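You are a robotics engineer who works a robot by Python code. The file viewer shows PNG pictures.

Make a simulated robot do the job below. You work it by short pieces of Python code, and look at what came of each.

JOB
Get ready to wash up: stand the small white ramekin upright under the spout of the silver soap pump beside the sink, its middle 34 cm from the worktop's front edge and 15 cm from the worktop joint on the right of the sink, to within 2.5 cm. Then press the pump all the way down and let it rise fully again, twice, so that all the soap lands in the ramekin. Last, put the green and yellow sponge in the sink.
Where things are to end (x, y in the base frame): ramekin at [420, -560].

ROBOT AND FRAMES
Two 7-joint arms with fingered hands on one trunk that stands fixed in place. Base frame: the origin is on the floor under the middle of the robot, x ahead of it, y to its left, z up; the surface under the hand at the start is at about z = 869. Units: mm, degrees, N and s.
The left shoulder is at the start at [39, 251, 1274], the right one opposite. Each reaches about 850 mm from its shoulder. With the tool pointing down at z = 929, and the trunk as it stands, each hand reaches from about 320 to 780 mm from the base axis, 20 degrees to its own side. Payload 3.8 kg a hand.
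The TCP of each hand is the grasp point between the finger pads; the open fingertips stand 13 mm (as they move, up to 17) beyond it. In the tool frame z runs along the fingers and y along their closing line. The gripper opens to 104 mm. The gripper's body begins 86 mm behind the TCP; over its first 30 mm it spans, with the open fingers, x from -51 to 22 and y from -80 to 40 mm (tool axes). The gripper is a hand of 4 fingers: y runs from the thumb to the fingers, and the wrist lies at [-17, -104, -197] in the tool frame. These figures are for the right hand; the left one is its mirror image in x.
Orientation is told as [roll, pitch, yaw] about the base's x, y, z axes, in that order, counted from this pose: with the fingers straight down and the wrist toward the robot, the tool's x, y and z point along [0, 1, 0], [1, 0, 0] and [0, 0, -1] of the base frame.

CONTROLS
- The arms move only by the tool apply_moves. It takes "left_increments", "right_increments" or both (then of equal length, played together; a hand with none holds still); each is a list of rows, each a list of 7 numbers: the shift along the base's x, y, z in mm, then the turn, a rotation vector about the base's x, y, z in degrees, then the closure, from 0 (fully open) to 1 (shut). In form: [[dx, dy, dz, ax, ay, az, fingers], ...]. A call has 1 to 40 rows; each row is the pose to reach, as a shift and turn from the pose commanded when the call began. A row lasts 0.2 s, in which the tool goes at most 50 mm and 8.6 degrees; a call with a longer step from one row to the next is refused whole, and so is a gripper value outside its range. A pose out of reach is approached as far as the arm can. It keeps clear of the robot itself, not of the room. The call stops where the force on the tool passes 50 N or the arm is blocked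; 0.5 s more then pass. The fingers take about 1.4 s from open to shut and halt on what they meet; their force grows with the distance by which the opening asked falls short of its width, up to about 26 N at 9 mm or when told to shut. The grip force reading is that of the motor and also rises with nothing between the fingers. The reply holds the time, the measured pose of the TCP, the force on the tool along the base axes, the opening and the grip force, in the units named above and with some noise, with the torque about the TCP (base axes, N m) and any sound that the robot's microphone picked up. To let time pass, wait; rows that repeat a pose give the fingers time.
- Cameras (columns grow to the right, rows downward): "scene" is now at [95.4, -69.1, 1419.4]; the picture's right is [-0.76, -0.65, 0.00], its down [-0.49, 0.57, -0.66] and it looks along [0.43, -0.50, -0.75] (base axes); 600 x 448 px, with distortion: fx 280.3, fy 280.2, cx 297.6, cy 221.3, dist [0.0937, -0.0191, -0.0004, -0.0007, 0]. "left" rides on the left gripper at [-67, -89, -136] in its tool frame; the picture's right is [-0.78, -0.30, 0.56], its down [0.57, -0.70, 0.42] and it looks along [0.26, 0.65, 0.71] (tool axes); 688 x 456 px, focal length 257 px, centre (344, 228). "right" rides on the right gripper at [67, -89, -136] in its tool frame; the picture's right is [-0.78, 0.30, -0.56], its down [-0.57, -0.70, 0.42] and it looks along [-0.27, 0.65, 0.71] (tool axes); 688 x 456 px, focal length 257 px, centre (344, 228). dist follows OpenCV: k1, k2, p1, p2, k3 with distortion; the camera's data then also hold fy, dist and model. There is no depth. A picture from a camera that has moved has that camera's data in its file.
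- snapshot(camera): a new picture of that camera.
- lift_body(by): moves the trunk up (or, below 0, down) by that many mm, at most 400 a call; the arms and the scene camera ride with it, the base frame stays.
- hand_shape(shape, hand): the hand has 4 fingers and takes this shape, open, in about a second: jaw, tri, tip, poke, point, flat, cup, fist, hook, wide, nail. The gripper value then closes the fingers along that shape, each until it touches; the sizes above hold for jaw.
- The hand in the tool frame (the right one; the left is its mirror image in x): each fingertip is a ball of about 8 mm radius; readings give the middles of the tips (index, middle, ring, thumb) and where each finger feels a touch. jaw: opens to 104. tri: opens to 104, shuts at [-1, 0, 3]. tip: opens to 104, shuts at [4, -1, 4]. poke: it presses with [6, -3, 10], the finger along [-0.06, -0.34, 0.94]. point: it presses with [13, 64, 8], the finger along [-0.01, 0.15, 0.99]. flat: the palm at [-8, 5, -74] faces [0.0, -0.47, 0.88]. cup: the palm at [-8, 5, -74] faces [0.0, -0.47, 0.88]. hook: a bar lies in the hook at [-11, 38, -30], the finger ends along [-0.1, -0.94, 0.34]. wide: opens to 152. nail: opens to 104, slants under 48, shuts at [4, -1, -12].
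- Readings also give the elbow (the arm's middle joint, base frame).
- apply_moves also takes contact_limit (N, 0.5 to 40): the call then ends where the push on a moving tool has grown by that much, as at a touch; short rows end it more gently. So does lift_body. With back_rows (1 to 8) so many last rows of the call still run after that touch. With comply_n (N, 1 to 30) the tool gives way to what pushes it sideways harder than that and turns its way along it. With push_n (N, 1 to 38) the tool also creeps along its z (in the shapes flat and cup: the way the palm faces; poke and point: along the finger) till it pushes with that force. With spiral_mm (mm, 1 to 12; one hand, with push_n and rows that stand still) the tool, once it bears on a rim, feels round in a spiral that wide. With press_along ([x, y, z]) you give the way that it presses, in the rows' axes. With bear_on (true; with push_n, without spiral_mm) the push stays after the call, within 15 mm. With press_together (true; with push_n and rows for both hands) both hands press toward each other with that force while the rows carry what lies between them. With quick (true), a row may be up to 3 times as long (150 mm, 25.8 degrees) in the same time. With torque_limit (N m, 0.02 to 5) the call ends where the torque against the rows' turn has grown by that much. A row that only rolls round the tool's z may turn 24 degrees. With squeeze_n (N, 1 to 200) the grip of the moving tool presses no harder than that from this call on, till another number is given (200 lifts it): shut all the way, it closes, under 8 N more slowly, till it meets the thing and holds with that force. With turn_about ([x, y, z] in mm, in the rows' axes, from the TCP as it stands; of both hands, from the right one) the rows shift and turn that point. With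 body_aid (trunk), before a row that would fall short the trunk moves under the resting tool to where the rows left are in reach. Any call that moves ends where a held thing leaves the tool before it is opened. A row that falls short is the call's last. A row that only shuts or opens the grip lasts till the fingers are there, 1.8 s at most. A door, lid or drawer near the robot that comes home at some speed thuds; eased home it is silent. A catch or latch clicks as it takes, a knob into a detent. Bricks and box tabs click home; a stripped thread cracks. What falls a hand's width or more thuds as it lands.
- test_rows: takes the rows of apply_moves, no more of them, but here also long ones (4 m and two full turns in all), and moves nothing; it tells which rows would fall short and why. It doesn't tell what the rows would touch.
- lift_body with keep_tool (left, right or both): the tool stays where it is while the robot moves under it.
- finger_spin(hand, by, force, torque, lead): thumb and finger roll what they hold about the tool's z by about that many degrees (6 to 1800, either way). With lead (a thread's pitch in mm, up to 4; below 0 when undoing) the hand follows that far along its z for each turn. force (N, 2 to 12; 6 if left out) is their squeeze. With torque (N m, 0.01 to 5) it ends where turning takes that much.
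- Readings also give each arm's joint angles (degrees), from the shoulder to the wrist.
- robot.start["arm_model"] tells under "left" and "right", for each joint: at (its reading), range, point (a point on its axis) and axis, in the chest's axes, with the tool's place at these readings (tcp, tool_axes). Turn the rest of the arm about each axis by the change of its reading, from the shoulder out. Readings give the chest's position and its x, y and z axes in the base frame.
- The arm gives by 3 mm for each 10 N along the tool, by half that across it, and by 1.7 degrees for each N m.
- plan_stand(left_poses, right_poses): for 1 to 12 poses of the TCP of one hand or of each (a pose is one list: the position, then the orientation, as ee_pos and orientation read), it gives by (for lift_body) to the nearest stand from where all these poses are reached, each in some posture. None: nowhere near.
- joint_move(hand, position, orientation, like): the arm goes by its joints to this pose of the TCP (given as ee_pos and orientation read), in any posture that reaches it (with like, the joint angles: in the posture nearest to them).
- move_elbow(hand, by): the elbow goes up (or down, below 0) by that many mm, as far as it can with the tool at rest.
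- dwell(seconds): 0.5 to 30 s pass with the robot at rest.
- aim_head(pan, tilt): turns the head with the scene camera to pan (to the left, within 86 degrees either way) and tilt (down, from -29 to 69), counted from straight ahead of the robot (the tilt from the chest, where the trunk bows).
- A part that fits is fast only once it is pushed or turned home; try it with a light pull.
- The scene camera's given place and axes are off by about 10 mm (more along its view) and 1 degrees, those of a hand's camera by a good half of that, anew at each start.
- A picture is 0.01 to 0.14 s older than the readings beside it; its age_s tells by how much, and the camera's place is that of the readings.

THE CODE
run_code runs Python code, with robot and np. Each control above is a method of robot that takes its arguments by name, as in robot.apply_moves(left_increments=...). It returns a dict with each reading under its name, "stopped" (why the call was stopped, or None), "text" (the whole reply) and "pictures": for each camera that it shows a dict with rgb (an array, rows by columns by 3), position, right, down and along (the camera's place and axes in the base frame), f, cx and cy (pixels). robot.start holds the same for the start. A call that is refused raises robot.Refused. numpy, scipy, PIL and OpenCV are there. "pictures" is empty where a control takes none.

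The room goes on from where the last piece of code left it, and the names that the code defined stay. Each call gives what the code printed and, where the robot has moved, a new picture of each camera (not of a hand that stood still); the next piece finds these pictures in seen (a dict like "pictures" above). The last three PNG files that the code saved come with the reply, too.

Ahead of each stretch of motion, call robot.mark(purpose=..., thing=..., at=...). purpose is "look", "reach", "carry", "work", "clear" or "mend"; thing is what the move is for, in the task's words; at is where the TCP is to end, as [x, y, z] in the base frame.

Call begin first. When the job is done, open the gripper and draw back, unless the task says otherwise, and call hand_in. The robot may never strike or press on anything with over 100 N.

Request:
begin()

```text
The code runs in /workdir/runs/start0.
time: 0.0
left_ee_pos: [494.7, -64.5, 1430.0]
left_orientation: [0.0, 0.0, 0.1]
left_wrist_force: [-0.2, 1.1, 0.1]
left_wrist_torque: [-0.02, 0.01, 0.03]
left_gripper_width: 103.4
left_grip_force: 0.1
left_shape: jaw
left_fingertips: [[-12.1, 58.6, 2.7], [11.3, 60.2, 3.5], [35.8, 60.2, -0.5], [0.0, -60.1, 1.3]]
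left_joint angles: [119.3, -11.6, -50.3, 54.6, 54.2, -115.5, 54.1]
left_elbow: [310.6, 164.6, 1429.6]
right_ee_pos: [305.1, -428.1, 1251.4]
right_orientation: [0.1, 0.2, 0.1]
right_wrist_force: [-1.2, -0.2, 0.1]
right_wrist_torque: [0.02, -0.03, 0.02]
right_gripper_width: 103.4
right_grip_force: 0.1
right_shape: jaw
right_fingertips: [[12.8, 58.9, 2.8], [-11.7, 60.2, 3.6], [-35.0, 58.8, 0.1], [0.5, -59.9, 0.5]]
right_joint angles: [6.6, 75.2, 51.2, 132.3, 92.0, -110.7, 32.6]
right_elbow: [61.5, -564.7, 1214.7]
trunk travel left (down, up): [-425.0, 331.0]
chest position: [22.3, -3.3, 1275.1]
chest axes: [[0.9986, 0.0003, -0.0528], [-0.0002, 1.0, 0.0018], [0.0528, -0.0018, 0.9986]]
head pan, tilt: [-49.2, 48.8]
at 0 s; pictures: scene, right, left
```

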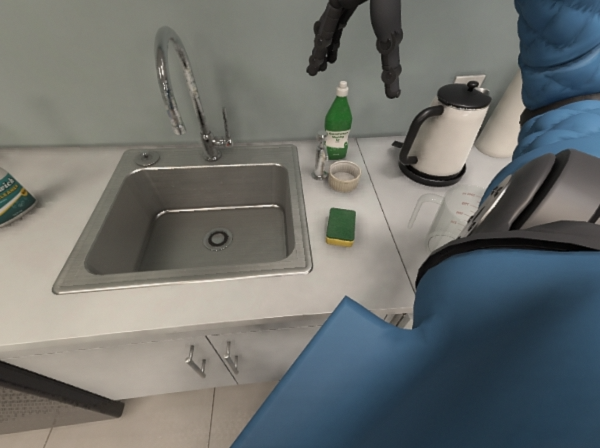

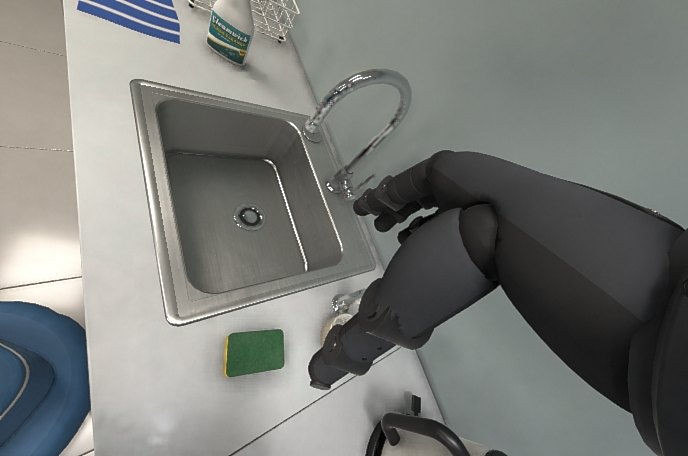

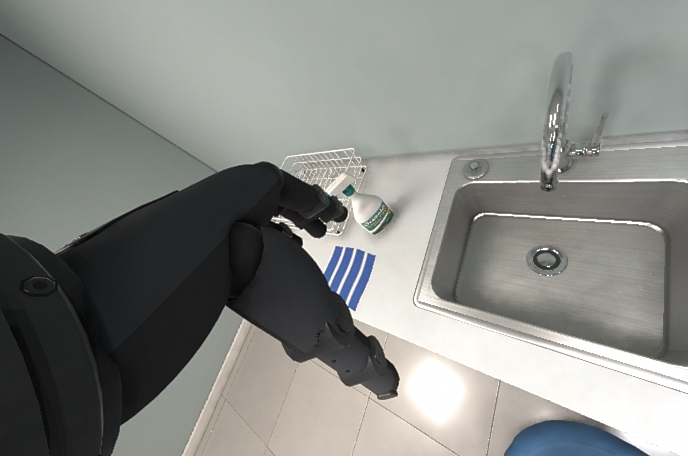

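```python
import cv2, json
from PIL import Image
S=robot.start
print(S.keys())
for k,p in S['pictures'].items():
    print(k,{a:(b if a!='rgb' else b.shape) for a,b in p.items()})
print(S['arm_model'])
def crop(p,box,scale,name):
    im=Image.fromarray(p['rgb']).crop(box)
    im=im.resize((im.width*scale,im.height*scale),Image.BICUBIC)
    im.save(name)
crop(S['pictures']['scene'],(280,60,440,270),6,'a.png')
crop(S['pictures']['right'],(200,250,440,450),5,'b.png')
```

```text
dict_keys(['stopped', 'text', 'time', 'left_ee_pos', 'left_orientation', 'left_wrist_force', 'left_wrist_torque', 'left_gripper_width', 'left_grip_force', 'left_shape', 'left_fingertips', 'left_joint angles', 'left_elbow', 'right_ee_pos', 'right_orientation', 'right_wrist_force', 'right_wrist_torque', 'right_gripper_width', 'right_grip_force', 'right_shape', 'right_fingertips', 'right_joint angles', 'right_elbow', 'trunk travel left (down, up)', 'chest position', 'chest axes', 'head pan, tilt', 'pictures', 'arm_model'])
scene {'position': array([  95.4,  -69.1, 1419.4]), 'right': array([-7.567e-01, -6.538e-01,  6.000e-04]), 'down': array([-0.4939,  0.571 , -0.6558]), 'along': array([ 0.4284, -0.4965, -0.7549]), 'f': 280.3, 'cx': 297.6, 'cy': 221.3, 'fy': 280.2, 'dist': array([ 0.0937, -0.0191, -0.0004, -0.0007,  0.    ]), 'model': 'radial', 'age_s': 0.117, 'rgb': (448, 600, 3)}
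right {'position': array([ 215.6, -361.7, 1388.7]), 'right': array([ 0.2964, -0.7766,  0.556 ]), 'down': array([-0.7022, -0.5717, -0.4244]), 'along': array([ 0.6474, -0.2647, -0.7147]), 'f': 257.3, 'cx': 344.0, 'cy': 228.0, 'age_s': 0.098, 'rgb': (456, 688, 3)}
left {'position': array([ 406. , -131.4, 1566.2]), 'right': array([-0.2955, -0.7756, -0.5578]), 'down': array([-0.7041,  0.5714, -0.4215]), 'along': array([ 0.6457,  0.2682, -0.715 ]), 'f': 257.3, 'cx': 344.0, 'cy': 228.0, 'age_s': 0.1, 'rgb': (456, 688, 3)}
{'left': {'at': [119.33, -11.57, -50.28, 54.58, 54.25, -115.53, 54.1], 'range': [[-66.0, 170.0], [-23.0, 147.0], [-147.0, 147.0], [2.0, 144.0], [-164.0, 164.0], [-115.0, 115.0], [-172.0, 172.0]], 'point': [[16.9, 184.0, 0.4], [16.9, 253.0, 0.3], [99.4, 233.7, 46.9], [278.6, 166.3, 170.1], [319.1, 105.0, 237.4], [345.1, -42.6, 373.5], [380.5, -42.6, 331.4]], 'axis': [[-0.0001, -1.0, 0.0018], [-0.492, 0.0016, 0.8706], [-0.8529, 0.1998, -0.4824], [0.2668, -0.6274, -0.7315], [-0.1285, 0.7291, -0.6722], [-0.6193, -0.5884, -0.5199], [-0.6436, 0.0012, 0.7653]], 'slides': [False, False, False, False, False, False, False], 'tcp': [459.9, -59.7, 182.8], 'tool_axes': [[-0.0012, 1.0, -0.0026], [0.9986, 0.0013, 0.0534], [0.0534, -0.0025, -0.9986]]}, 'right': {'at': [6.56, 75.21, 51.15, 132.35, 92.01, -110.69, 32.57], 'range': [[-66.0, 170.0], [-23.0, 147.0], [-147.0, 147.0], [2.0, 144.0], [-164.0, 164.0], [-115.0, 115.0], [-172.0, 172.0]], 'point': [[16.8, -179.3, 1.1], [16.8, -248.3, 1.2], [19.7, -341.9, -23.2], [42.2, -566.0, -55.7], [89.3, -542.9, 29.1], [165.3, -440.6, 186.3], [200.7, -440.7, 144.3]], 'axis': [[-0.0001, -1.0, 0.0018], [-0.9932, -0.0001, -0.1167], [0.0297, -0.9673, -0.2518], [-0.8443, -0.1591, 0.5117], [0.3755, 0.5057, 0.7767], [0.4117, -0.8418, 0.3491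], [0.6442, -0.0021, -0.7649]], 'slides': [False, False, False, False, False, False, False], 'tcp': [280.2, -424.3, -4.3], 'tool_axes': [[0.0, 1.0, -0.0028], [0.9985, 0.0002, 0.0542], [0.0542, -0.0028, -0.9985]]}}
at 0 s; pictures: a.png, b.png
```

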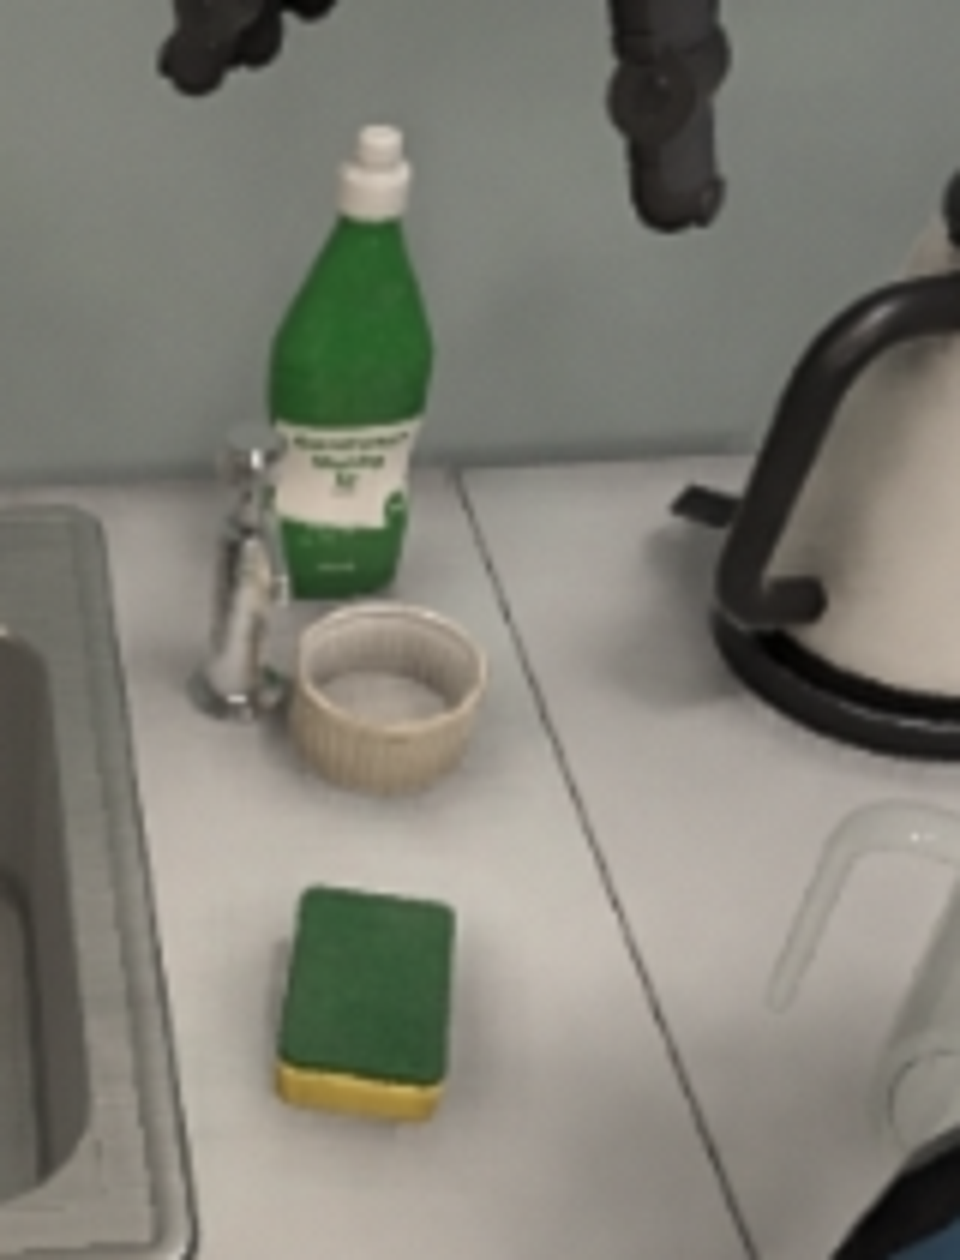

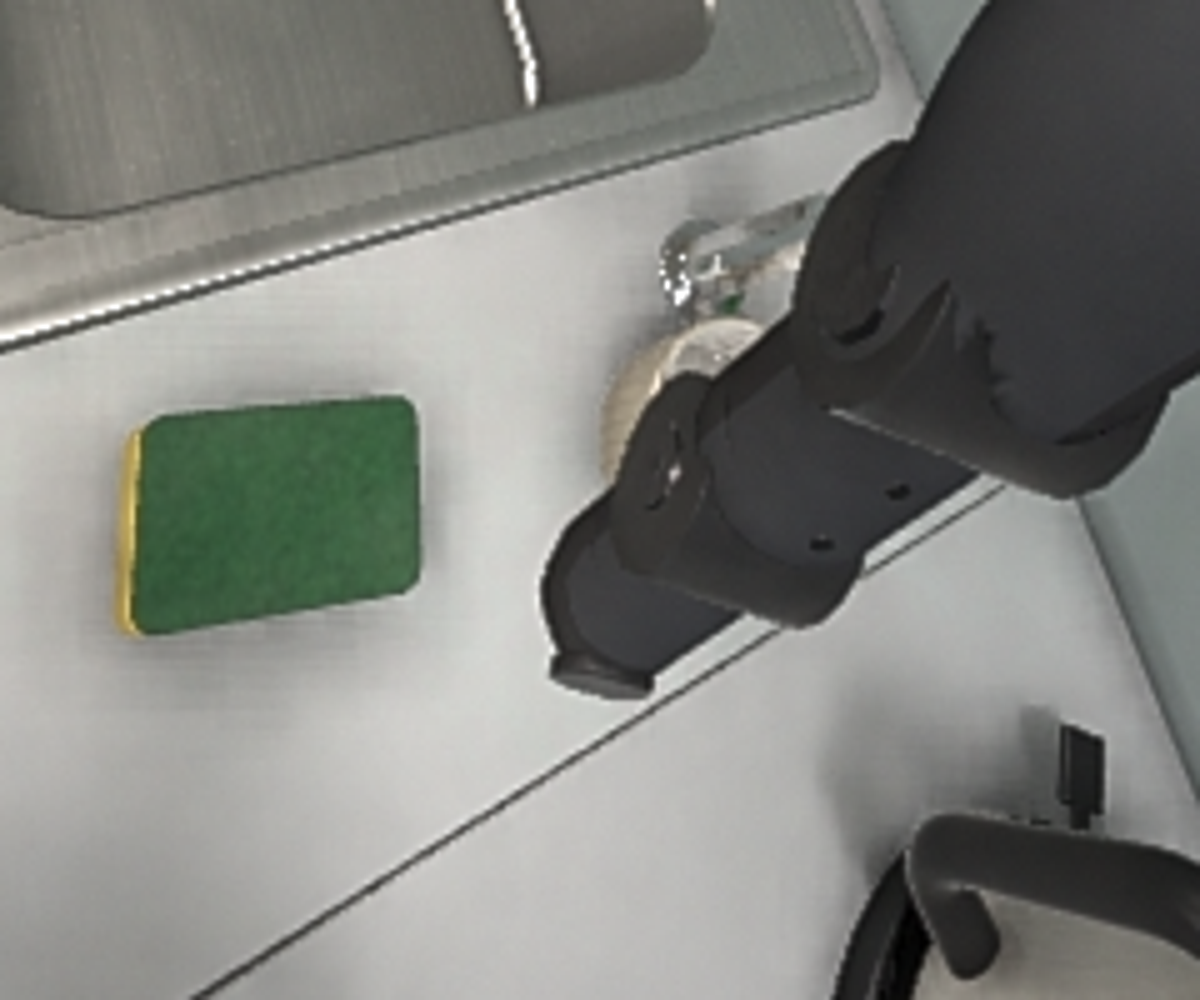

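```python
from scipy.spatial.transform import Rotation as Rot
def ray(p,u,v):
    K=np.array([[p['f'],0,p['cx']],[0,p.get('fy',p['f']),p['cy']],[0,0,1.]])
    d=p.get('dist',np.zeros(5))
    x,y=cv2.undistortPoints(np.array([[[u,v]]],float),K,np.array(d,float))[0,0]
    r=np.array(p['along'])+x*np.array(p['right'])+y*np.array(p['down'])
    return np.array(p['position'],float),r/np.linalg.norm(r)
def onz(p,u,v,z):
    o,r=ray(p,u,v); return o+r*(z-o[2])/r[2]
def proj(p,P):
    P=np.atleast_2d(np.array(P,float))-p['position']
    c=np.stack([P@p['right'],P@p['down'],P@p['along']],1)
    K=np.array([[p['f'],0,p['cx']],[0,p.get('fy',p['f']),p['cy']],[0,0,1.]])
    return cv2.projectPoints(c,np.zeros(3),np.zeros(3),K,np.array(p.get('dist',np.zeros(5)),float))[0][:,0]
def tri(*obs):
    A=np.zeros((3,3));b=np.zeros(3);rs=[]
    for p,u,v in obs:
        o,r=ray(p,u,v);M=np.eye(3)-np.outer(r,r);A+=M;b+=M@o;rs.append((o,M))
    X=np.linalg.solve(A,b)
    return X.round(1),[round(float(np.linalg.norm(M@(X-o))),1) for o,M in rs]
sc=S['pictures']['scene'];rc=S['pictures']['right'];lc=S['pictures']['left']
def A(x,y): return (280+x/6-.5,60+y/6-.5)
def B(x,y): return (200+x/5-.5,250+y/5-.5)
np.set_printoptions(suppress=True,precision=1)
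Z=869
print('joint',[onz(sc,*A(*q),Z) for q in [(455,470),(600,860),(750,1255)]])
print('joint r',[onz(rc,*B(*q),Z) for q in [(195,998),(600,742),(1000,488)]])
print('front',[onz(sc,*q,Z) for q in [(0,346),(200,324),(320,313),(400,307)]])
print('front r',[onz(rc,*q,Z) for q in [(65,10),(80,250),(93,450)]])
print('pump base',onz(sc,*A(238,690),Z),onz(rc,*B(700,265),Z), tri((sc,*A(238,690)),(rc,*B(700,265))))
print('sponge')
for a,b in [((305,885),(412,396)),((458,905),(420,588)),((445,1085),(138,636)),((277,1060),(145,420))]:
    print(tri((sc,*A(*a)),(rc,*B(*b))))
print('sink corners')
for a,b in [((53,292),(131,80)),((312,272),(168,326)),((296,145),(376,268))]:
    print(tri((sc,*a),(rc,*b)))
print('drain',tri((sc,218,238),(rc,249,216),(lc,546,260)))
for h in [35,40,45,50]:
    print(h,[onz(sc,*A(*q),Z+h) for q in [(296,668),(488,668),(392,602),(392,740)]])
print(onz(sc,*A(385,792),Z))
```

```text
joint [array([ 506.6, -850.8,  869. ]), array([ 281.9, -628.4,  869. ]), array([ 134.6, -481.4,  869. ])]
joint r [array([ 184.8, -535.6,  869. ]), array([ 292.7, -643.5,  869. ]), array([ 469.3, -819.4,  869. ])]
front [array([614.3, 134.5, 869. ]), array([ 378.2, -107.5,  869. ]), array([ 214. , -275.7,  869. ]), array([ 100.4, -392.7,  869. ])]
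front r [array([715.2, 214.3, 869. ]), array([ 327. , -171.7,  869. ]), array([ 136.3, -361.8,  869. ])]
pump base [ 481.2 -616.1  869. ] [ 484.8 -617.3  869. ] (array([ 484.7, -618.9,  866.2]), [1.4, 1.4])
sponge
(array([ 362.7, -509.1,  891.9]), [0.2, 0.2])
(array([ 306.9, -543.1,  890.7]), [0.5, 0.5])
(array([ 259.5, -462.7,  884.2]), [0.6, 0.6])
(array([ 315.7, -428.1,  886.3]), [0.2, 0.2])
sink corners
(array([674.1,  41.2, 856.5]), [1.7, 1.7])
(array([ 288.8, -341.7,  861.2]), [1.3, 1.3])
(array([ 644. , -696.6,  859.3]), [0.4, 0.4])
drain (array([ 641.1, -321.9,  711.6]), [4.3, 4.6, 3.8])
35 [array([ 445.6, -612.2,  904. ]), array([ 376.1, -671.4,  904. ]), array([ 440.1, -684.2,  904. ]), array([ 381.3, -599.3,  904. ])]
40 [array([ 442.2, -606.9,  909. ]), array([ 373.4, -665.5,  909. ]), array([ 436.8, -678.2,  909. ]), array([ 378.5, -594.2,  909. ])]
45 [array([ 438.8, -601.7,  914. ]), array([ 370.6, -659.7,  914. ]), array([ 433.4, -672.3,  914. ]), array([ 375.7, -589. ,  914. ])]
50 [array([ 435.4, -596.4,  919. ]), array([ 367.9, -653.9,  919. ]), array([ 430.1, -666.3,  919. ]), array([ 372.9, -583.9,  919. ])]
[ 381.9 -602.5  869. ]
at 0 s; pictures: none, as the robot has not moved
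```

```python
def avg(cam,n=8):
    ps=[robot.snapshot(camera=cam)['pictures'][cam] for _ in range(n)]
    p=dict(ps[-1]);p['rgb']=np.mean([q['rgb'].astype(float) for q in ps],0).round().astype(np.uint8)
    return p
def crop(p,box,scale,name,pts=None,gamma=1):
    im=Image.fromarray(p['rgb']).crop(box)
    im=np.array(im.resize((im.width*scale,im.height*scale),Image.LANCZOS))
    if gamma!=1: im=(255*(im/255.)**gamma).astype(np.uint8)
    if pts is not None:
        for u,v in proj(p,pts):
            cv2.circle(im,(int((u+.5-box[0])*scale),int((v+.5-box[1])*scale)),2,(255,0,0),-1)
    Image.fromarray(im).save(name)
sc0=avg('scene');rc0=avg('right');lc0=avg('left',3)
crop(sc0,(300,115,380,205),12,'a.png')
crop(rc0,(310,270,390,360),12,'b.png')
crop(sc0,(340,40,540,300),4,'c.png')
```

```text
at 0 s; pictures: a.png, b.png, c.png
```

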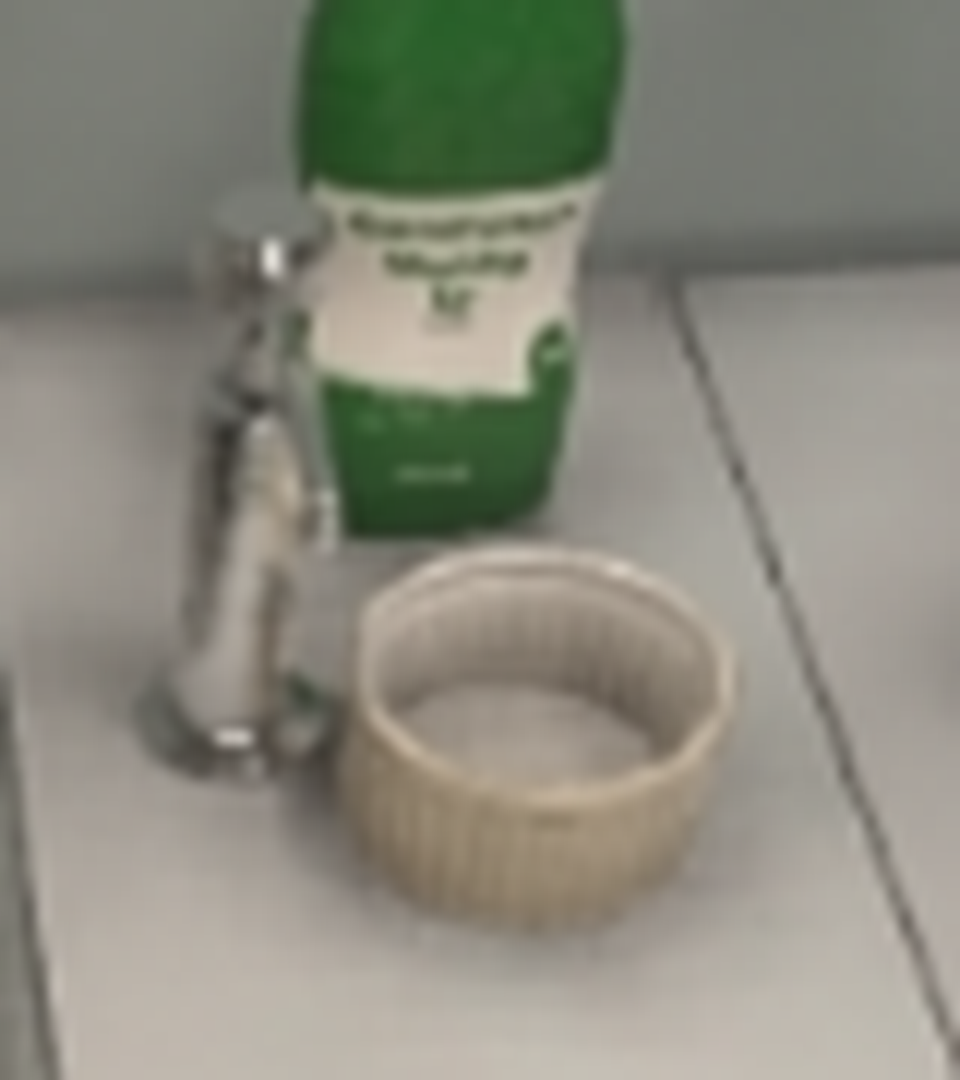

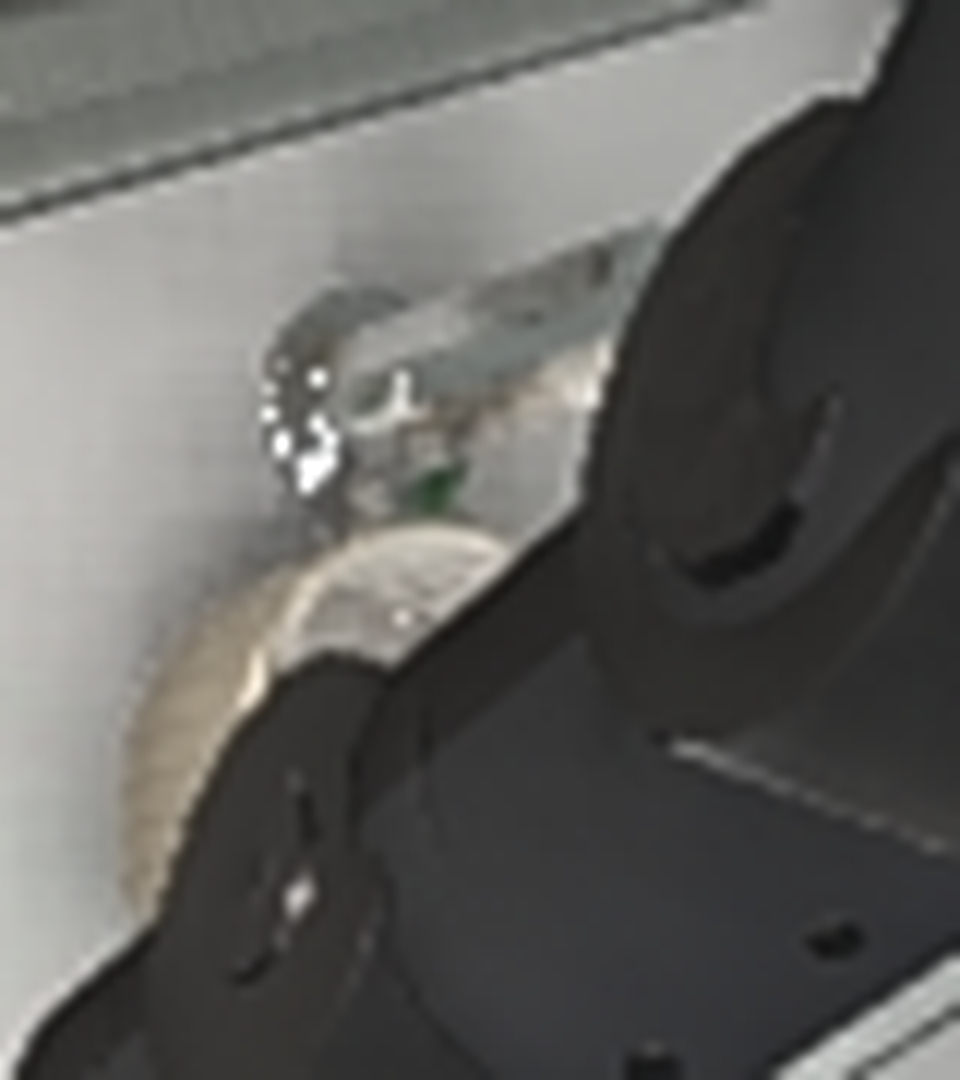

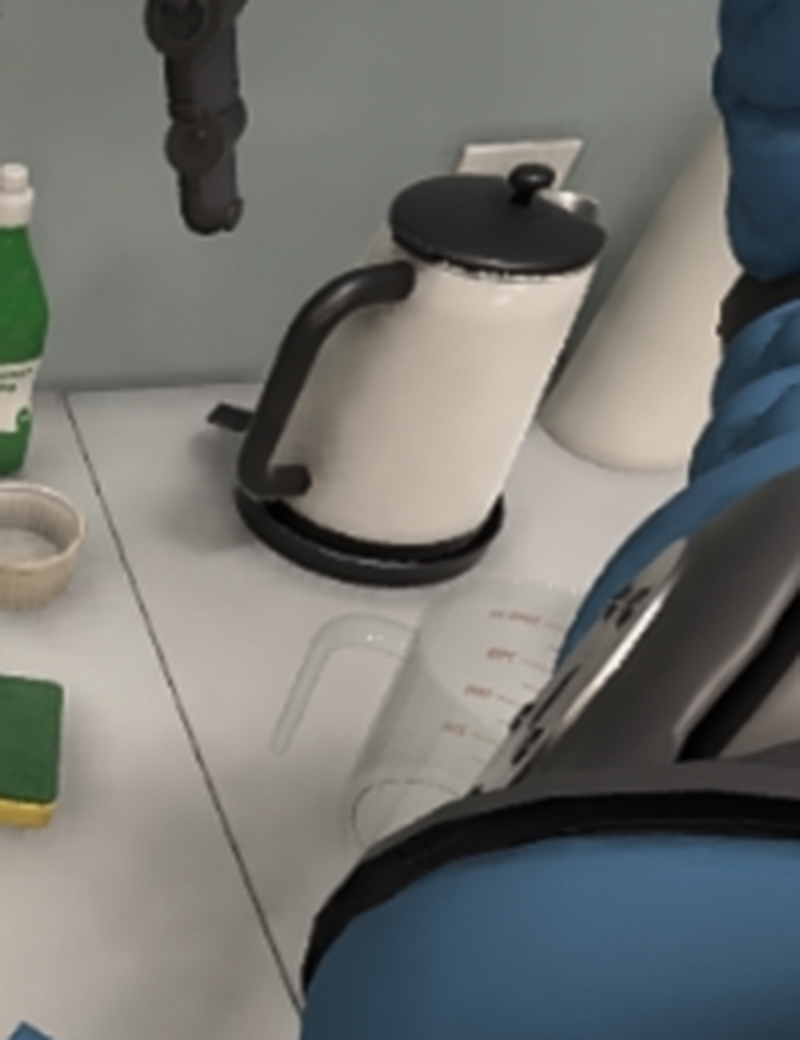

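```python
def W(P): # worktop coords: in, right, z
    P=np.array(P,float);return np.stack([(P[...,0]-P[...,1])/2**.5,-(P[...,0]+P[...,1])/2**.5,P[...,2]],-1)
def iW(a,b,z): return np.array([(a-b)/2**.5,-(a+b)/2**.5,z])
def C(x,y): return (300+x/12-.5,115+y/12-.5)
for z in range(960,1030,10):
    print(z,onz(sc,*C(272,210),z),W(onz(sc,*C(272,210),z)),'spout',onz(sc,*C(325,550),z),W(onz(sc,*C(325,550),z)))
print('base',W(onz(sc,*C(238,712),872)),W(onz(sc,*C(137,712),869)),W(onz(sc,*C(340,712),869)))
print('bottle',W(onz(sc,*C(345,538),869)),W(onz(sc,*C(545,515),869)))
for z in range(1060,1120,10): print(z,W(onz(sc,*A(380,130),z)))
def D(x,y): return (340+x/4-.5,40+y/4-.5)
print('kettle base',[W(onz(sc,*D(*q),875)) for q in [(235,495),(380,585),(505,515)]])
print('jug base',[W(onz(sc,*D(*q),870)) for q in [(350,810),(420,780)]])
for z in (1000,1020,1040): print('jug top',z,[W(onz(sc,*D(*q),z)) for q in [(330,620),(420,630),(500,580)]])
print('kettle handle',tri((sc,*D(255,485)),(rc,*B(935,830))), W(tri((sc,*D(255,485)),(rc,*B(935,830)))[0]))
# ramekin fit
from scipy.optimize import least_squares
rim=[C(*q) for q in [(358,660),(375,600),(450,556),(535,543),(640,565),(715,620),(738,680),(715,745),(640,795),(550,808),(450,785),(385,730)]]
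bot=[C(*q) for q in [(390,885),(450,918),(530,932),(610,920),(670,880)]]
def B2(x,y): return (310+x/12-.5,270+y/12-.5)
rimr=[B2(*q) for q in [(240,700),(275,620),(330,555),(420,520),(505,540)]]
for h in (40,44,48,52):
    P=np.array([onz(sc,*q,869+h) for q in rim])
    f=least_squares(lambda c:np.hypot(P[:,0]-c[0],P[:,1]-c[1])-c[2],[400,-630,44])
    Q=np.array([onz(sc,*q,870) for q in bot]);R_=np.array([onz(rc,*q,869+h) for q in rimr])
    print(h,f.x,W([f.x[0],f.x[1],0]),np.hypot(*(Q[:,:2]-f.x[:2]).T),np.hypot(*(R_[:,:2]-f.x[:2]).T))
```

```text
960 [ 530.1 -684.   960. ] [858.6 108.8 960. ] spout [ 438.3 -584.3  960. ] [723.  103.3 960. ]
970 [ 520.7 -670.7  970. ] [842.4 106.1 970. ] spout [ 430.8 -573.1  970. ] [709.8 100.6 970. ]
980 [ 511.2 -657.3  980. ] [826.2 103.3 980. ] spout [ 423.3 -561.8  980. ] [696.6  98.  980. ]
990 [ 501.7 -643.9  990. ] [810.1 100.5 990. ] spout [ 415.9 -550.6  990. ] [683.4  95.3 990. ]
1000 [ 492.3 -630.5 1000. ] [ 793.9   97.7 1000. ] spout [ 408.4 -539.4 1000. ] [ 670.2   92.6 1000. ]
1010 [ 482.8 -617.1 1010. ] [ 777.8   95.  1010. ] spout [ 400.9 -528.2 1010. ] [ 657.   90. 1010.]
1020 [ 473.4 -603.7 1020. ] [ 761.6   92.2 1020. ] spout [ 393.5 -517.  1020. ] [ 643.8   87.3 1020. ]
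base [775.4  95.7 872. ] [780.9  70.8 869. ] [777. 122. 869.]
bottle [847.9 133.4 869. ] [853.6 188.1 869. ]
1060 [ 952.2  173.5 1060. ]
1070 [ 928.9  168.2 1070. ]
1080 [ 905.7  162.8 1080. ]
1090 [ 882.4  157.5 1090. ]
1100 [ 859.1  152.1 1100. ]
1110 [ 835.9  146.8 1110. ]
kettle base [array([802., 343., 875.]), array([692.6, 411.7, 875. ]), array([759.8, 529.4, 875. ])]
jug base [array([504.1, 321.4, 870. ]), array([523.7, 371.2, 870. ])]
jug top 1000 [array([ 535.7,  277. , 1000. ]), array([ 524.6,  319.6, 1000. ]), array([ 558.7,  376.4, 1000. ])]
jug top 1020 [array([ 515.7,  262.9, 1020. ]), array([ 505.1,  303.5, 1020. ]), array([ 537.6,  357.6, 1020. ])]
jug top 1040 [array([ 495.7,  248.8, 1040. ]), array([ 485.6,  287.4, 1040. ]), array([ 516.5,  338.8, 1040. ])]
kettle handle (array([ 307.2, -778.4,  910.8]), [3.4, 3.4]) [767.6 333.2 910.8]
40 [ 408.7 -638.5   47. ] [740.5 162.5   0. ] [47.9 49.  48.8 47.2 44. ] [43.8 43.7 44.7 46.1 46.6]
44 [ 406.3 -634.1   46.6] [735.6 161.1   0. ] [43.9 44.1 43.7 42.9 41.5] [41.2 41.4 43.2 45.5 46.9]
48 [ 403.8 -629.6   46.2] [730.7 159.6   0. ] [40.1 39.3 38.7 38.8 39.5] [38.7 39.3 41.7 45.1 47.4]
52 [ 401.4 -625.1   45.9] [725.8 158.2   0. ] [36.7 34.5 33.7 35.  38.1] [36.1 37.2 40.3 44.8 48. ]
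at 0 s; pictures: none, as the robot has not moved
```

```python
crop(rc0,(340,370,540,456),5,'a.png')
print('lower attach',tri((sc,*D(298,480)),(rc,*B(972,960))))
print('lower bend',tri((sc,*D(252,478)),(rc,*B(925,850))))
print('switch',tri((sc,*D(215,412)),(rc,*B(1082,735))))
for z in range(980,1110,20): print(z,'upper bend',onz(sc,*D(320,300),z),'attach',onz(sc,*D(405,280),z),'lid',onz(sc,*D(497,222),z), 'r',onz(rc,455,440,z))
R0=np.array([[0,1,0],[1,0,0],[0,0,-1.]]).T
def Rm(o): return Rot.from_euler('xyz',o,degrees=True).as_matrix()@R0
def Ori(R): return Rot.from_matrix(R@R0.T).as_euler('xyz',degrees=True)
def row(p0,R_0,p,R_,g): return list(np.array(p,float)-p0)+list(Rot.from_matrix(R_@R_0.T).as_rotvec(degrees=True))+[float(g)]
p0=np.array(S['right_ee_pos']);Rs=Rm(S['right_orientation'])
rows=[row(p0,Rs,p,Rm(o),0) for p,o in [((345,-575,1010),(37,0,-95)),((404,-630,901),(37,0,-95)),((421,-560,905),(37,0,-110))]]
print(robot.test_rows(right_increments=rows)['text'])
print(robot.plan_stand(right_poses=[[404,-630,901,37,0,-95],[421,-560,905,37,0,-110],[484,-617,1010,0,-15,-45],[311,-486,880,0,0,31],[500,-330,715,0,0,0]])['text'])
```

```text
lower attach (array([ 278. , -794.9,  919.5]), [3.1, 3.1])
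lower bend (array([ 298.5, -751.1,  936.3]), [0.7, 0.7])
switch (array([ 374.2, -857.9,  902.6]), [1.8, 1.8])
980 upper bend [ 345.5 -915.4  980. ] attach [ 309.9 -980.4  980. ] lid [  292.5 -1109.3   980. ] r [ 313.1 -892.5  980. ]
1000 upper bend [ 334.1 -876.9 1000. ] attach [ 300.2 -938.9 1000. ] lid [  283.5 -1062.   1000. ] r [ 308.3 -866.5 1000. ]
1020 upper bend [ 322.7 -838.4 1020. ] attach [ 290.4 -897.4 1020. ] lid [  274.6 -1014.6  1020. ] r [ 303.6 -840.5 1020. ]
1040 upper bend [ 311.4 -799.9 1040. ] attach [ 280.7 -855.9 1040. ] lid [ 265.6 -967.3 1040. ] r [ 298.8 -814.5 1040. ]
1060 upper bend [ 300.  -761.4 1060. ] attach [ 270.9 -814.4 1060. ] lid [ 256.6 -919.9 1060. ] r [ 294.  -788.6 1060. ]
1080 upper bend [ 288.6 -722.8 1080. ] attach [ 261.1 -773.  1080. ] lid [ 247.6 -872.6 1080. ] r [ 289.2 -762.6 1080. ]
1100 upper bend [ 277.2 -684.3 1100. ] attach [ 251.4 -731.5 1100. ] lid [ 238.7 -825.2 1100. ] r [ 284.5 -736.6 1100. ]
every row is in reach
right fingertips at the last pose, as now bent (base frame): [[410.0, -619.0, 912.0], [392.0, -614.0, 897.0], [373.0, -605.0, 886.0], [440.0, -503.0, 906.0]]
by: -100.0
at 0 s; pictures: scene, a.png
```

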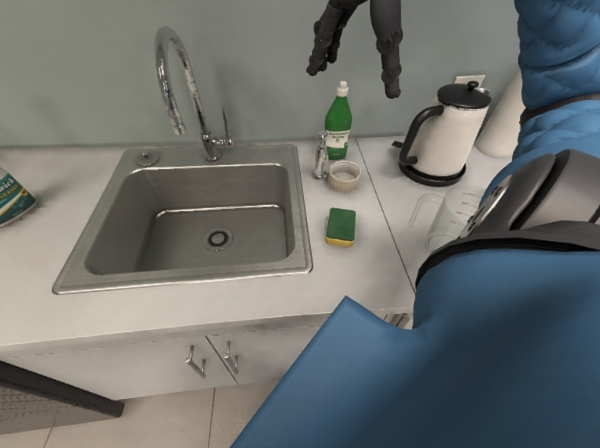

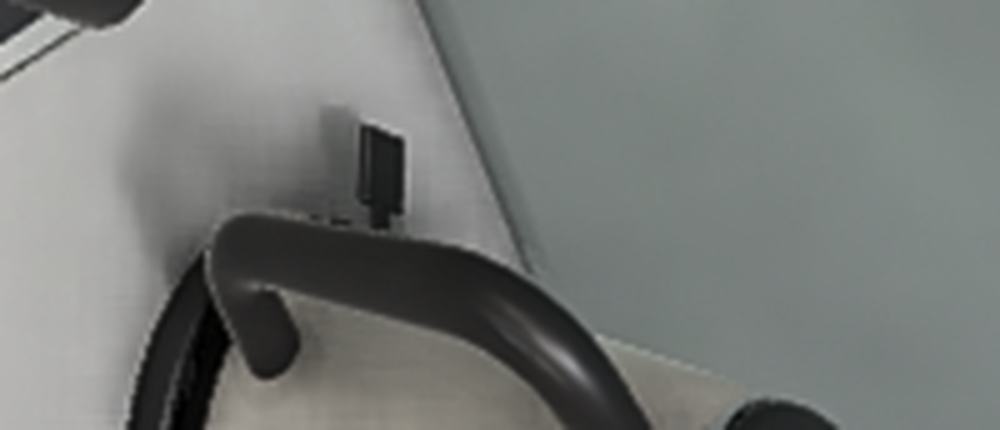

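```python
from scipy.interpolate import CubicSpline, PchipInterpolator
from scipy.spatial.transform import Slerp
cur={'p':p0.copy(),'R':Rs.copy(),'g':0.0}
last=S
def plan(way,g=None,step=38,astep=7.0,nmin=3):
    """way: list of (pos, ori); smooth path from the commanded pose"""
    P=[cur['p']]+[np.array(w[0],float) for w in way]
    Rr=[cur['R']]+[Rm(w[1]) for w in way]
    d=[max(np.linalg.norm(P[i+1]-P[i])/step,np.degrees(Rot.from_matrix(Rr[i+1]@Rr[i].T).magnitude())/astep,1e-3) for i in range(len(way))]
    t=np.r_[0,np.cumsum(d)]
    sp=PchipInterpolator(t,np.array(P)) if len(way)>1 else (lambda s:P[0]+(P[1]-P[0])*s/t[-1])
    sl=Slerp(t,Rot.from_matrix(Rr))
    n=max(nmin,int(np.ceil(t[-1]))+2)
    while True:
        v=np.minimum(1,np.minimum(np.arange(1,n+1),np.arange(n,0,-1))/2.5);s=np.cumsum(v)/v.sum()
        g1=cur['g'] if g is None else g
        rows=[row(cur['p'],cur['R'],sp(min(x*t[-1],t[-1])),sl(min(x*t[-1],t[-1])).as_matrix(),cur['g']+(g1-cur['g'])*x) for x in s]
        a=np.array([[0]*7]+rows)
        rr=Rot.from_rotvec(a[:,3:6],degrees=True)
        if np.linalg.norm(np.diff(a[:,:3],axis=0),axis=1).max()<48 and np.degrees((rr[1:]*rr[:-1].inv()).magnitude()).max()<8.3: break
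        n+=1
    for r in rows: r[6]=float(np.clip(r[6],0,1))
    return rows
def show(r):
    for k in ['stopped','time','right_ee_pos','right_orientation','right_wrist_force','right_wrist_torque','right_gripper_width','right_grip_force','right_fingertips','right_joint angles','right_elbow','chest position']:
        print(k,r.get(k))
    print([ (k,r[k]) for k in r if k not in S and k!='pictures'])
def run(rows,**kw):
    global last
    r=robot.apply_moves(right_increments=rows,**kw);last=r
    if r['stopped'] or 'push_n' in kw:
        cur['p']=np.array(r['right_ee_pos']);cur['R']=Rm(r['right_orientation'])
    else:
        cur['p']=cur['p']+np.array(rows[-1][:3]);cur['R']=Rot.from_rotvec(rows[-1][3:6],degrees=True).as_matrix()@cur['R']
    cur['g']=rows[-1][6]
    return r
rows=plan([((350,-585,992),(37,0,-95))],g=0.18)
print(len(rows),robot.test_rows(right_increments=rows)['text'])
robot.mark(purpose='reach',thing='small white ramekin',at=[404,-630,901])
robot.hand_shape(shape='wide',hand='right')
r=run(rows);print(r['text'])
```

```text
17 every row is in reach
right fingertips at the last pose, as now bent (base frame): [[354.0, -644.0, 999.0], [336.0, -644.0, 984.0], [315.0, -641.0, 973.0], [354.0, -525.0, 993.0]]
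time: 5.6
left_ee_pos: [495.0, -64.5, 1429.8]
left_orientation: [0.0, 0.1, 0.1]
left_wrist_force: [-0.3, 0.5, -0.5]
left_wrist_torque: [-0.03, 0.03, 0.05]
left_gripper_width: 103.4
left_grip_force: 0.1
left_shape: jaw
left_fingertips: [[-12.1, 58.6, 2.7], [11.3, 60.2, 3.5], [35.8, 60.2, -0.5], [0.0, -60.1, 1.3]]
left_joint angles: [119.3, -11.7, -50.3, 54.3, 54.2, -115.4, 54.0]
left_elbow: [308.9, 163.7, 1428.8]
right_ee_pos: [346.4, -585.1, 995.9]
right_orientation: [36.8, -0.1, -95.0]
right_wrist_force: [0.4, -0.1, -0.2]
right_wrist_torque: [0.04, -0.01, 0.0]
right_gripper_width: 126.6
right_grip_force: 0.1
right_shape: wide
right_fingertips: [[12.3, 68.6, -4.2], [-11.3, 70.3, -1.6], [-36.7, 70.7, -5.0], [-0.7, -71.1, -4.0]]
right_joint angles: [-15.0, 24.5, 38.3, 130.9, 3.9, -85.4, 87.5]
right_elbow: [-27.4, -400.0, 992.4]
right joints allow a turn about the tool's z of: [40.0, -80.0]
trunk travel left (down, up): [-425.0, 331.0]
chest position: [22.1, -3.0, 1275.3]
chest axes: [[0.9986, 0.0001, -0.0525], [0.0, 1.0, 0.0016], [0.0525, -0.0016, 0.9986]]
head pan, tilt: [-49.2, 48.8]
at 6 s; pictures: scene, right
```

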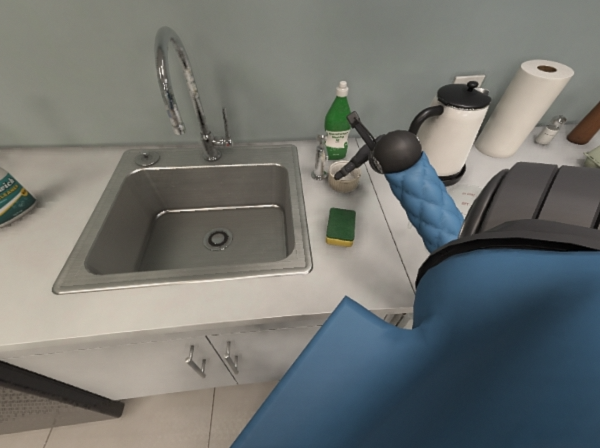

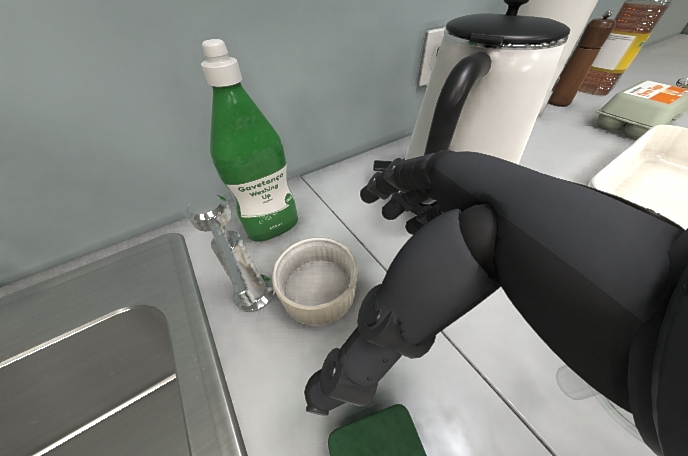

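```python
rr=robot.snapshot(camera='right');print(rr['text'])
rc1=avg('right',5);sc1=avg('scene',4)
print({k:v for k,v in rc1.items() if k!='rgb'})
crop(rc1,(170,175,380,340),6,'a.png')
crop(rc1,(520,300,688,456),5,'b.png')
crop(sc1,(320,80,520,280),5,'c.png')
```

```text
taken
{'position': array([ 327.3, -493.8, 1145.8]), 'right': array([-1. , -0.2, -0. ]), 'down': array([-0.1,  0.7, -0.7]), 'along': array([ 0.2, -0.7, -0.7]), 'f': 257.3, 'cx': 344.0, 'cy': 228.0, 'age_s': 0.097}
at 6 s; pictures: a.png, b.png, c.png
```

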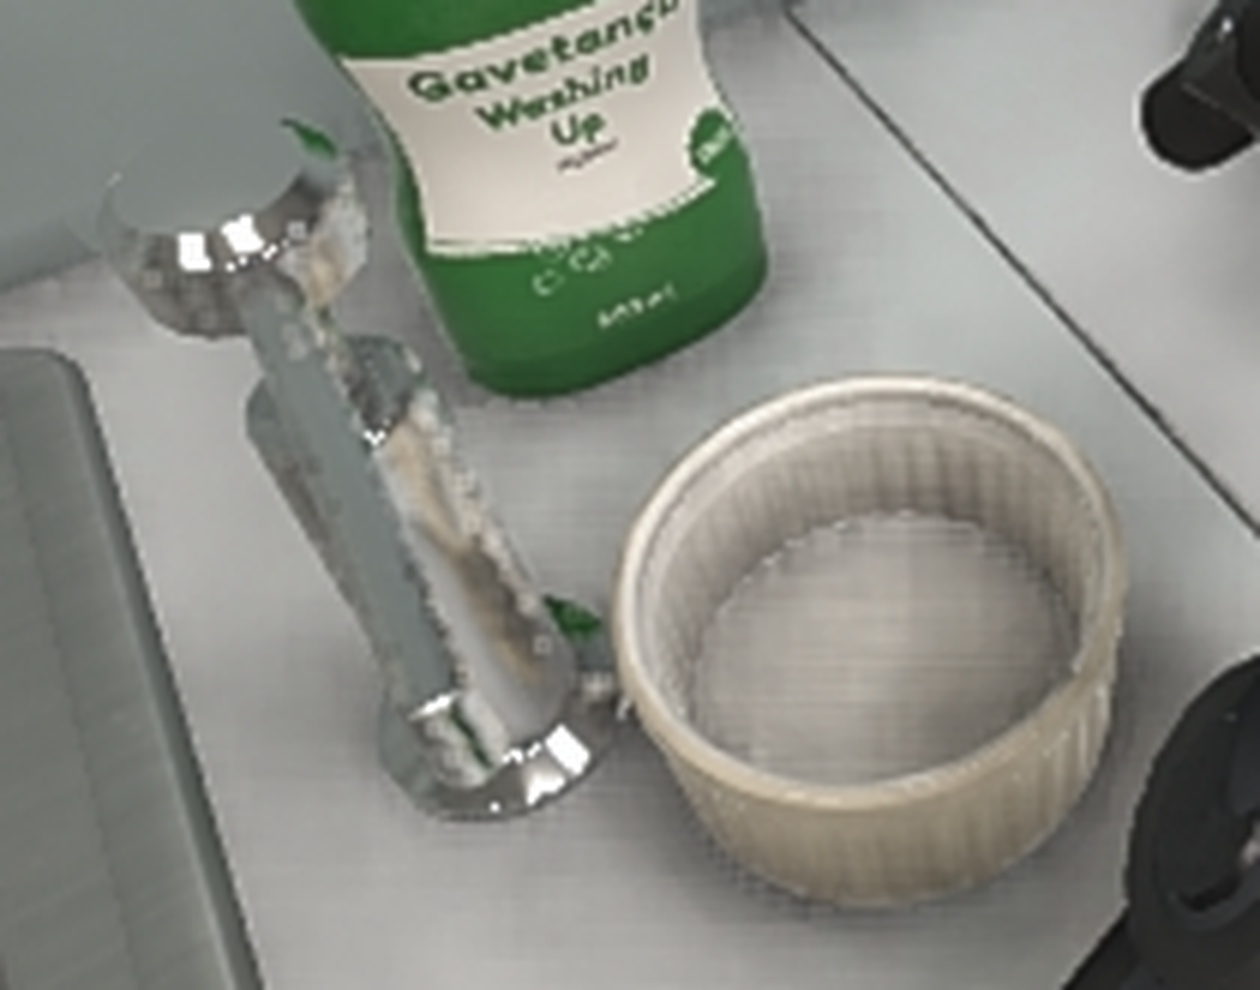

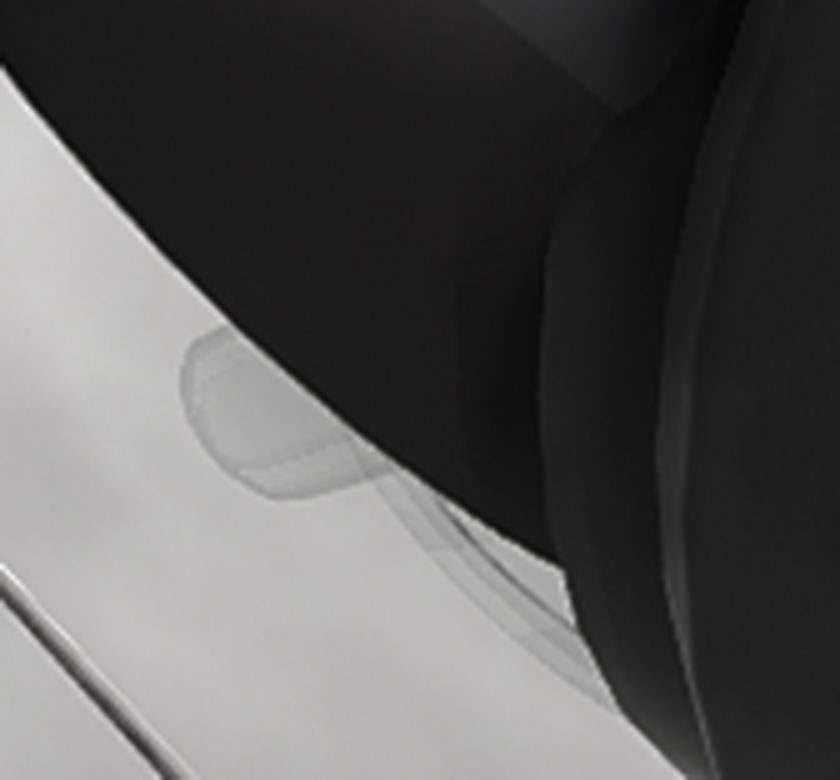

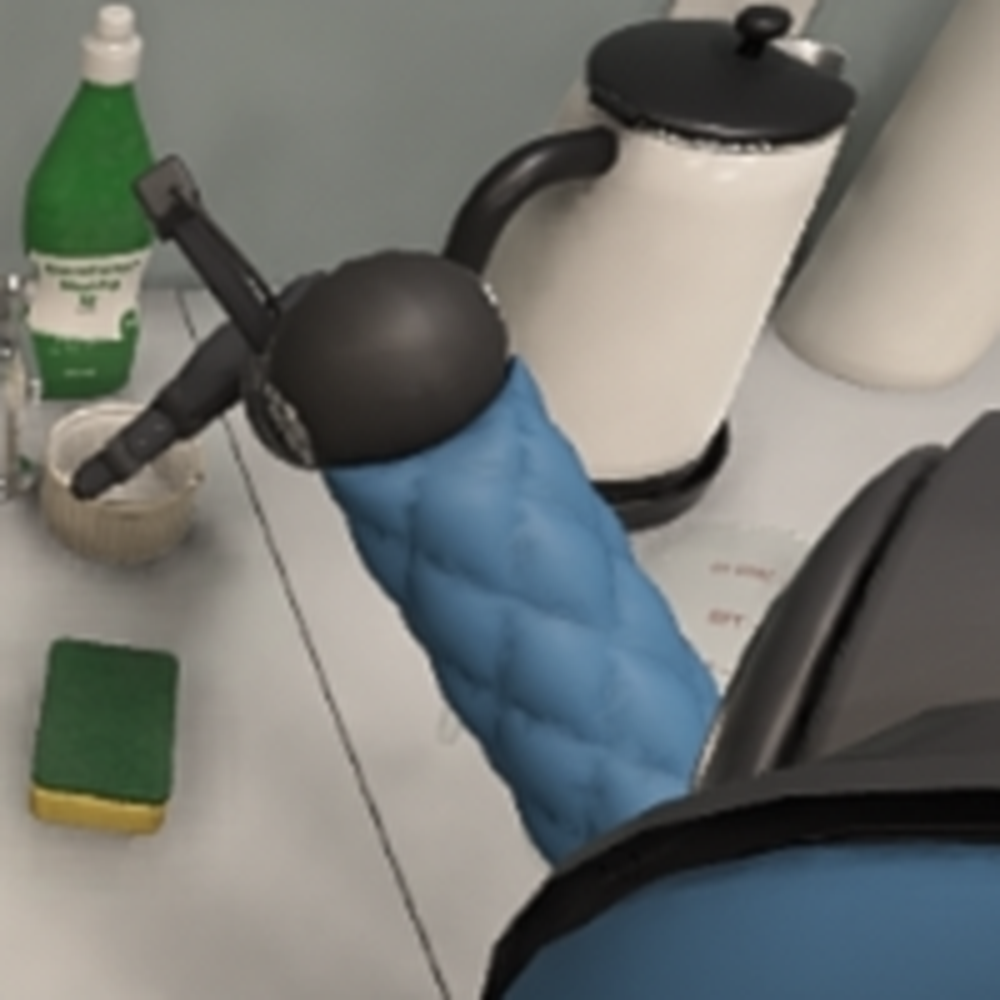

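```python
def E(x,y): return (170+x/6-.5,175+y/6-.5)
def F(x,y): return (520+x/5-.5,300+y/5-.5)
print('head top',tri((sc,*C(272,210)),(rc1,*E(218,170))))
print('spout tip',tri((sc,*C(325,550)),(rc1,*E(466,778))))
print('spout bend',tri((sc,*C(322,495)),(rc1,*E(430,705))))
print('base',tri((sc,*C(238,712)),(rc1,*E(500,705)),(rc,*B(700,265))), onz(rc1,*E(505,700),871))
print('bottle top',tri((sc,*A(380,130)),(rc1,213,43)))
print('jug handle tip',tri((sc,*D(280,748)),(rc1,*F(205,420))))
print('joint',W([onz(rc1,*q,869) for q in [(302,177),(380,265),(552,455)]]))
print('joint end',tri((sc,*A(455,470)),(rc1,302,177)))
print('sponge corners',tri((sc,*A(305,885)),(rc,*B(412,396)),(rc1,329,432)),tri((sc,*A(458,905)),(rc,*B(420,588)),(rc1,405,404)))
rim1=[E(*q) for q in [(612,625),(640,520),(720,432),(810,384),(890,372),(980,388),(1070,445),(1120,530),(1126,590),(1080,700),(990,778),(850,812),(740,790),(650,715)]]
bot1=[E(*q) for q in [(730,845),(790,890),(870,907),(960,890),(1040,842),(1095,770)]]
for h in (40,44,48,52):
    P=np.array([onz(rc1,*q,869+h) for q in rim1])
    f=least_squares(lambda c:np.hypot(P[:,0]-c[0],P[:,1]-c[1])-c[2],[400,-630,44])
    Q=np.array([onz(rc1,*q,870) for q in bot1])
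    print(h,f.x,np.abs(f.fun).max().round(1),np.hypot(*(Q[:,:2]-f.x[:2]).T))
for z in (930,950,970,990,1010): print(z,onz(sc,*D(280,748),z),onz(sc,*D(330,620),z),onz(rc1,*F(205,420),z))
```

```text
head top (array([ 508.5, -655.1,  979.3]), [2.6, 2.6])
spout tip (array([ 417.6, -559.6,  981.5]), [4.0, 4.0])
spout bend (array([ 421.7, -563.6,  990.6]), [4.6, 4.6])
base (array([ 481.1, -620.2,  867.2]), [2.5, 7.4, 5.0]) [ 471.2 -621.9  871. ]
bottle top (array([ 507.8, -739.6, 1091.2]), [6.5, 6.5])
jug handle tip (array([ 175. , -574.7,  903.8]), [4.6, 4.6])
joint [[950.1 259.4 869. ]
 [719.8 256.7 869. ]
 [500.1 256.5 869. ]]
joint end (array([ 427.1, -708.3,  975.3]), [5.6, 5.6])
sponge corners (array([ 355.6, -506.7,  899.5]), [4.8, 4.9, 8.8]) (array([ 299.8, -535.8,  905.8]), [4.8, 4.9, 6.8])
40 [ 396.8 -642.6   46.8] 0.9 [44.6 46.2 46.8 46.4 45.9 45.4]
44 [ 395.6 -640.1   46. ] 0.9 [43.  43.9 44.1 43.7 43.5 43.7]
48 [ 394.5 -637.6   45.2] 0.9 [41.4 41.7 41.4 40.9 41.1 42.1]
52 [ 393.3 -635.1   44.4] 0.9 [40.  39.5 38.7 38.2 38.8 40.6]
930 [ 172.8 -543.7  930. ] [ 197.5 -659.1  930. ] [ 187.9 -569.5  930. ]
950 [ 169.6 -524.3  950. ] [ 193.3 -634.9  950. ] [ 200.8 -562.5  950. ]
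970 [ 166.4 -505.   970. ] [ 189.2 -610.8  970. ] [ 213.7 -555.5  970. ]
990 [ 163.3 -485.6  990. ] [ 185.  -586.7  990. ] [ 226.6 -548.5  990. ]
1010 [ 160.1 -466.2 1010. ] [ 180.8 -562.6 1010. ] [ 239.6 -541.4 1010. ]
at 6 s; pictures: none, as the robot has not moved
```

```python
print({k:v for k,v in rr.items() if k not in('pictures','text')})
Rt=Rm(last['right_orientation']);pt=np.array(last['right_ee_pos'])
print(pt+Rt@np.array([67,-89,-136]), rc1['position'], seen['right']['position'])
def balls(p,pt,Rt,tips,box,scale,name,gamma=.5):
    im=Image.fromarray(p['rgb']).crop(box);im=np.array(im.resize((im.width*scale,im.height*scale),Image.LANCZOS))
    im=(255*(im/255.)**gamma).astype(np.uint8)
    for t in tips:
        X=pt+Rt@np.array(t);u,v=proj(p,X)[0];d=(X-p['position'])@p['along']
        cv2.circle(im,(int((u+.5-box[0])*scale),int((v+.5-box[1])*scale)),int(8*p['f']/d*scale),(255,0,0),1)
    Image.fromarray(im).save(name)
balls(rc1,pt,Rt,last['right_fingertips'],(280,140,460,430),4,'a.png')
balls(rc0,p0,Rs,S['right_fingertips'],(280,140,460,430),4,'b.png')
balls(sc0,p0,Rs,S['right_fingertips'],(290,20,420,110),8,'c.png')
```

```text
{'stopped': None, 'taken': ''}
[ 326.5 -493.8 1144.8] [ 327.3 -493.8 1145.8] [ 327.3 -493.8 1145.8]
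at 6 s; pictures: a.png, b.png, c.png
```

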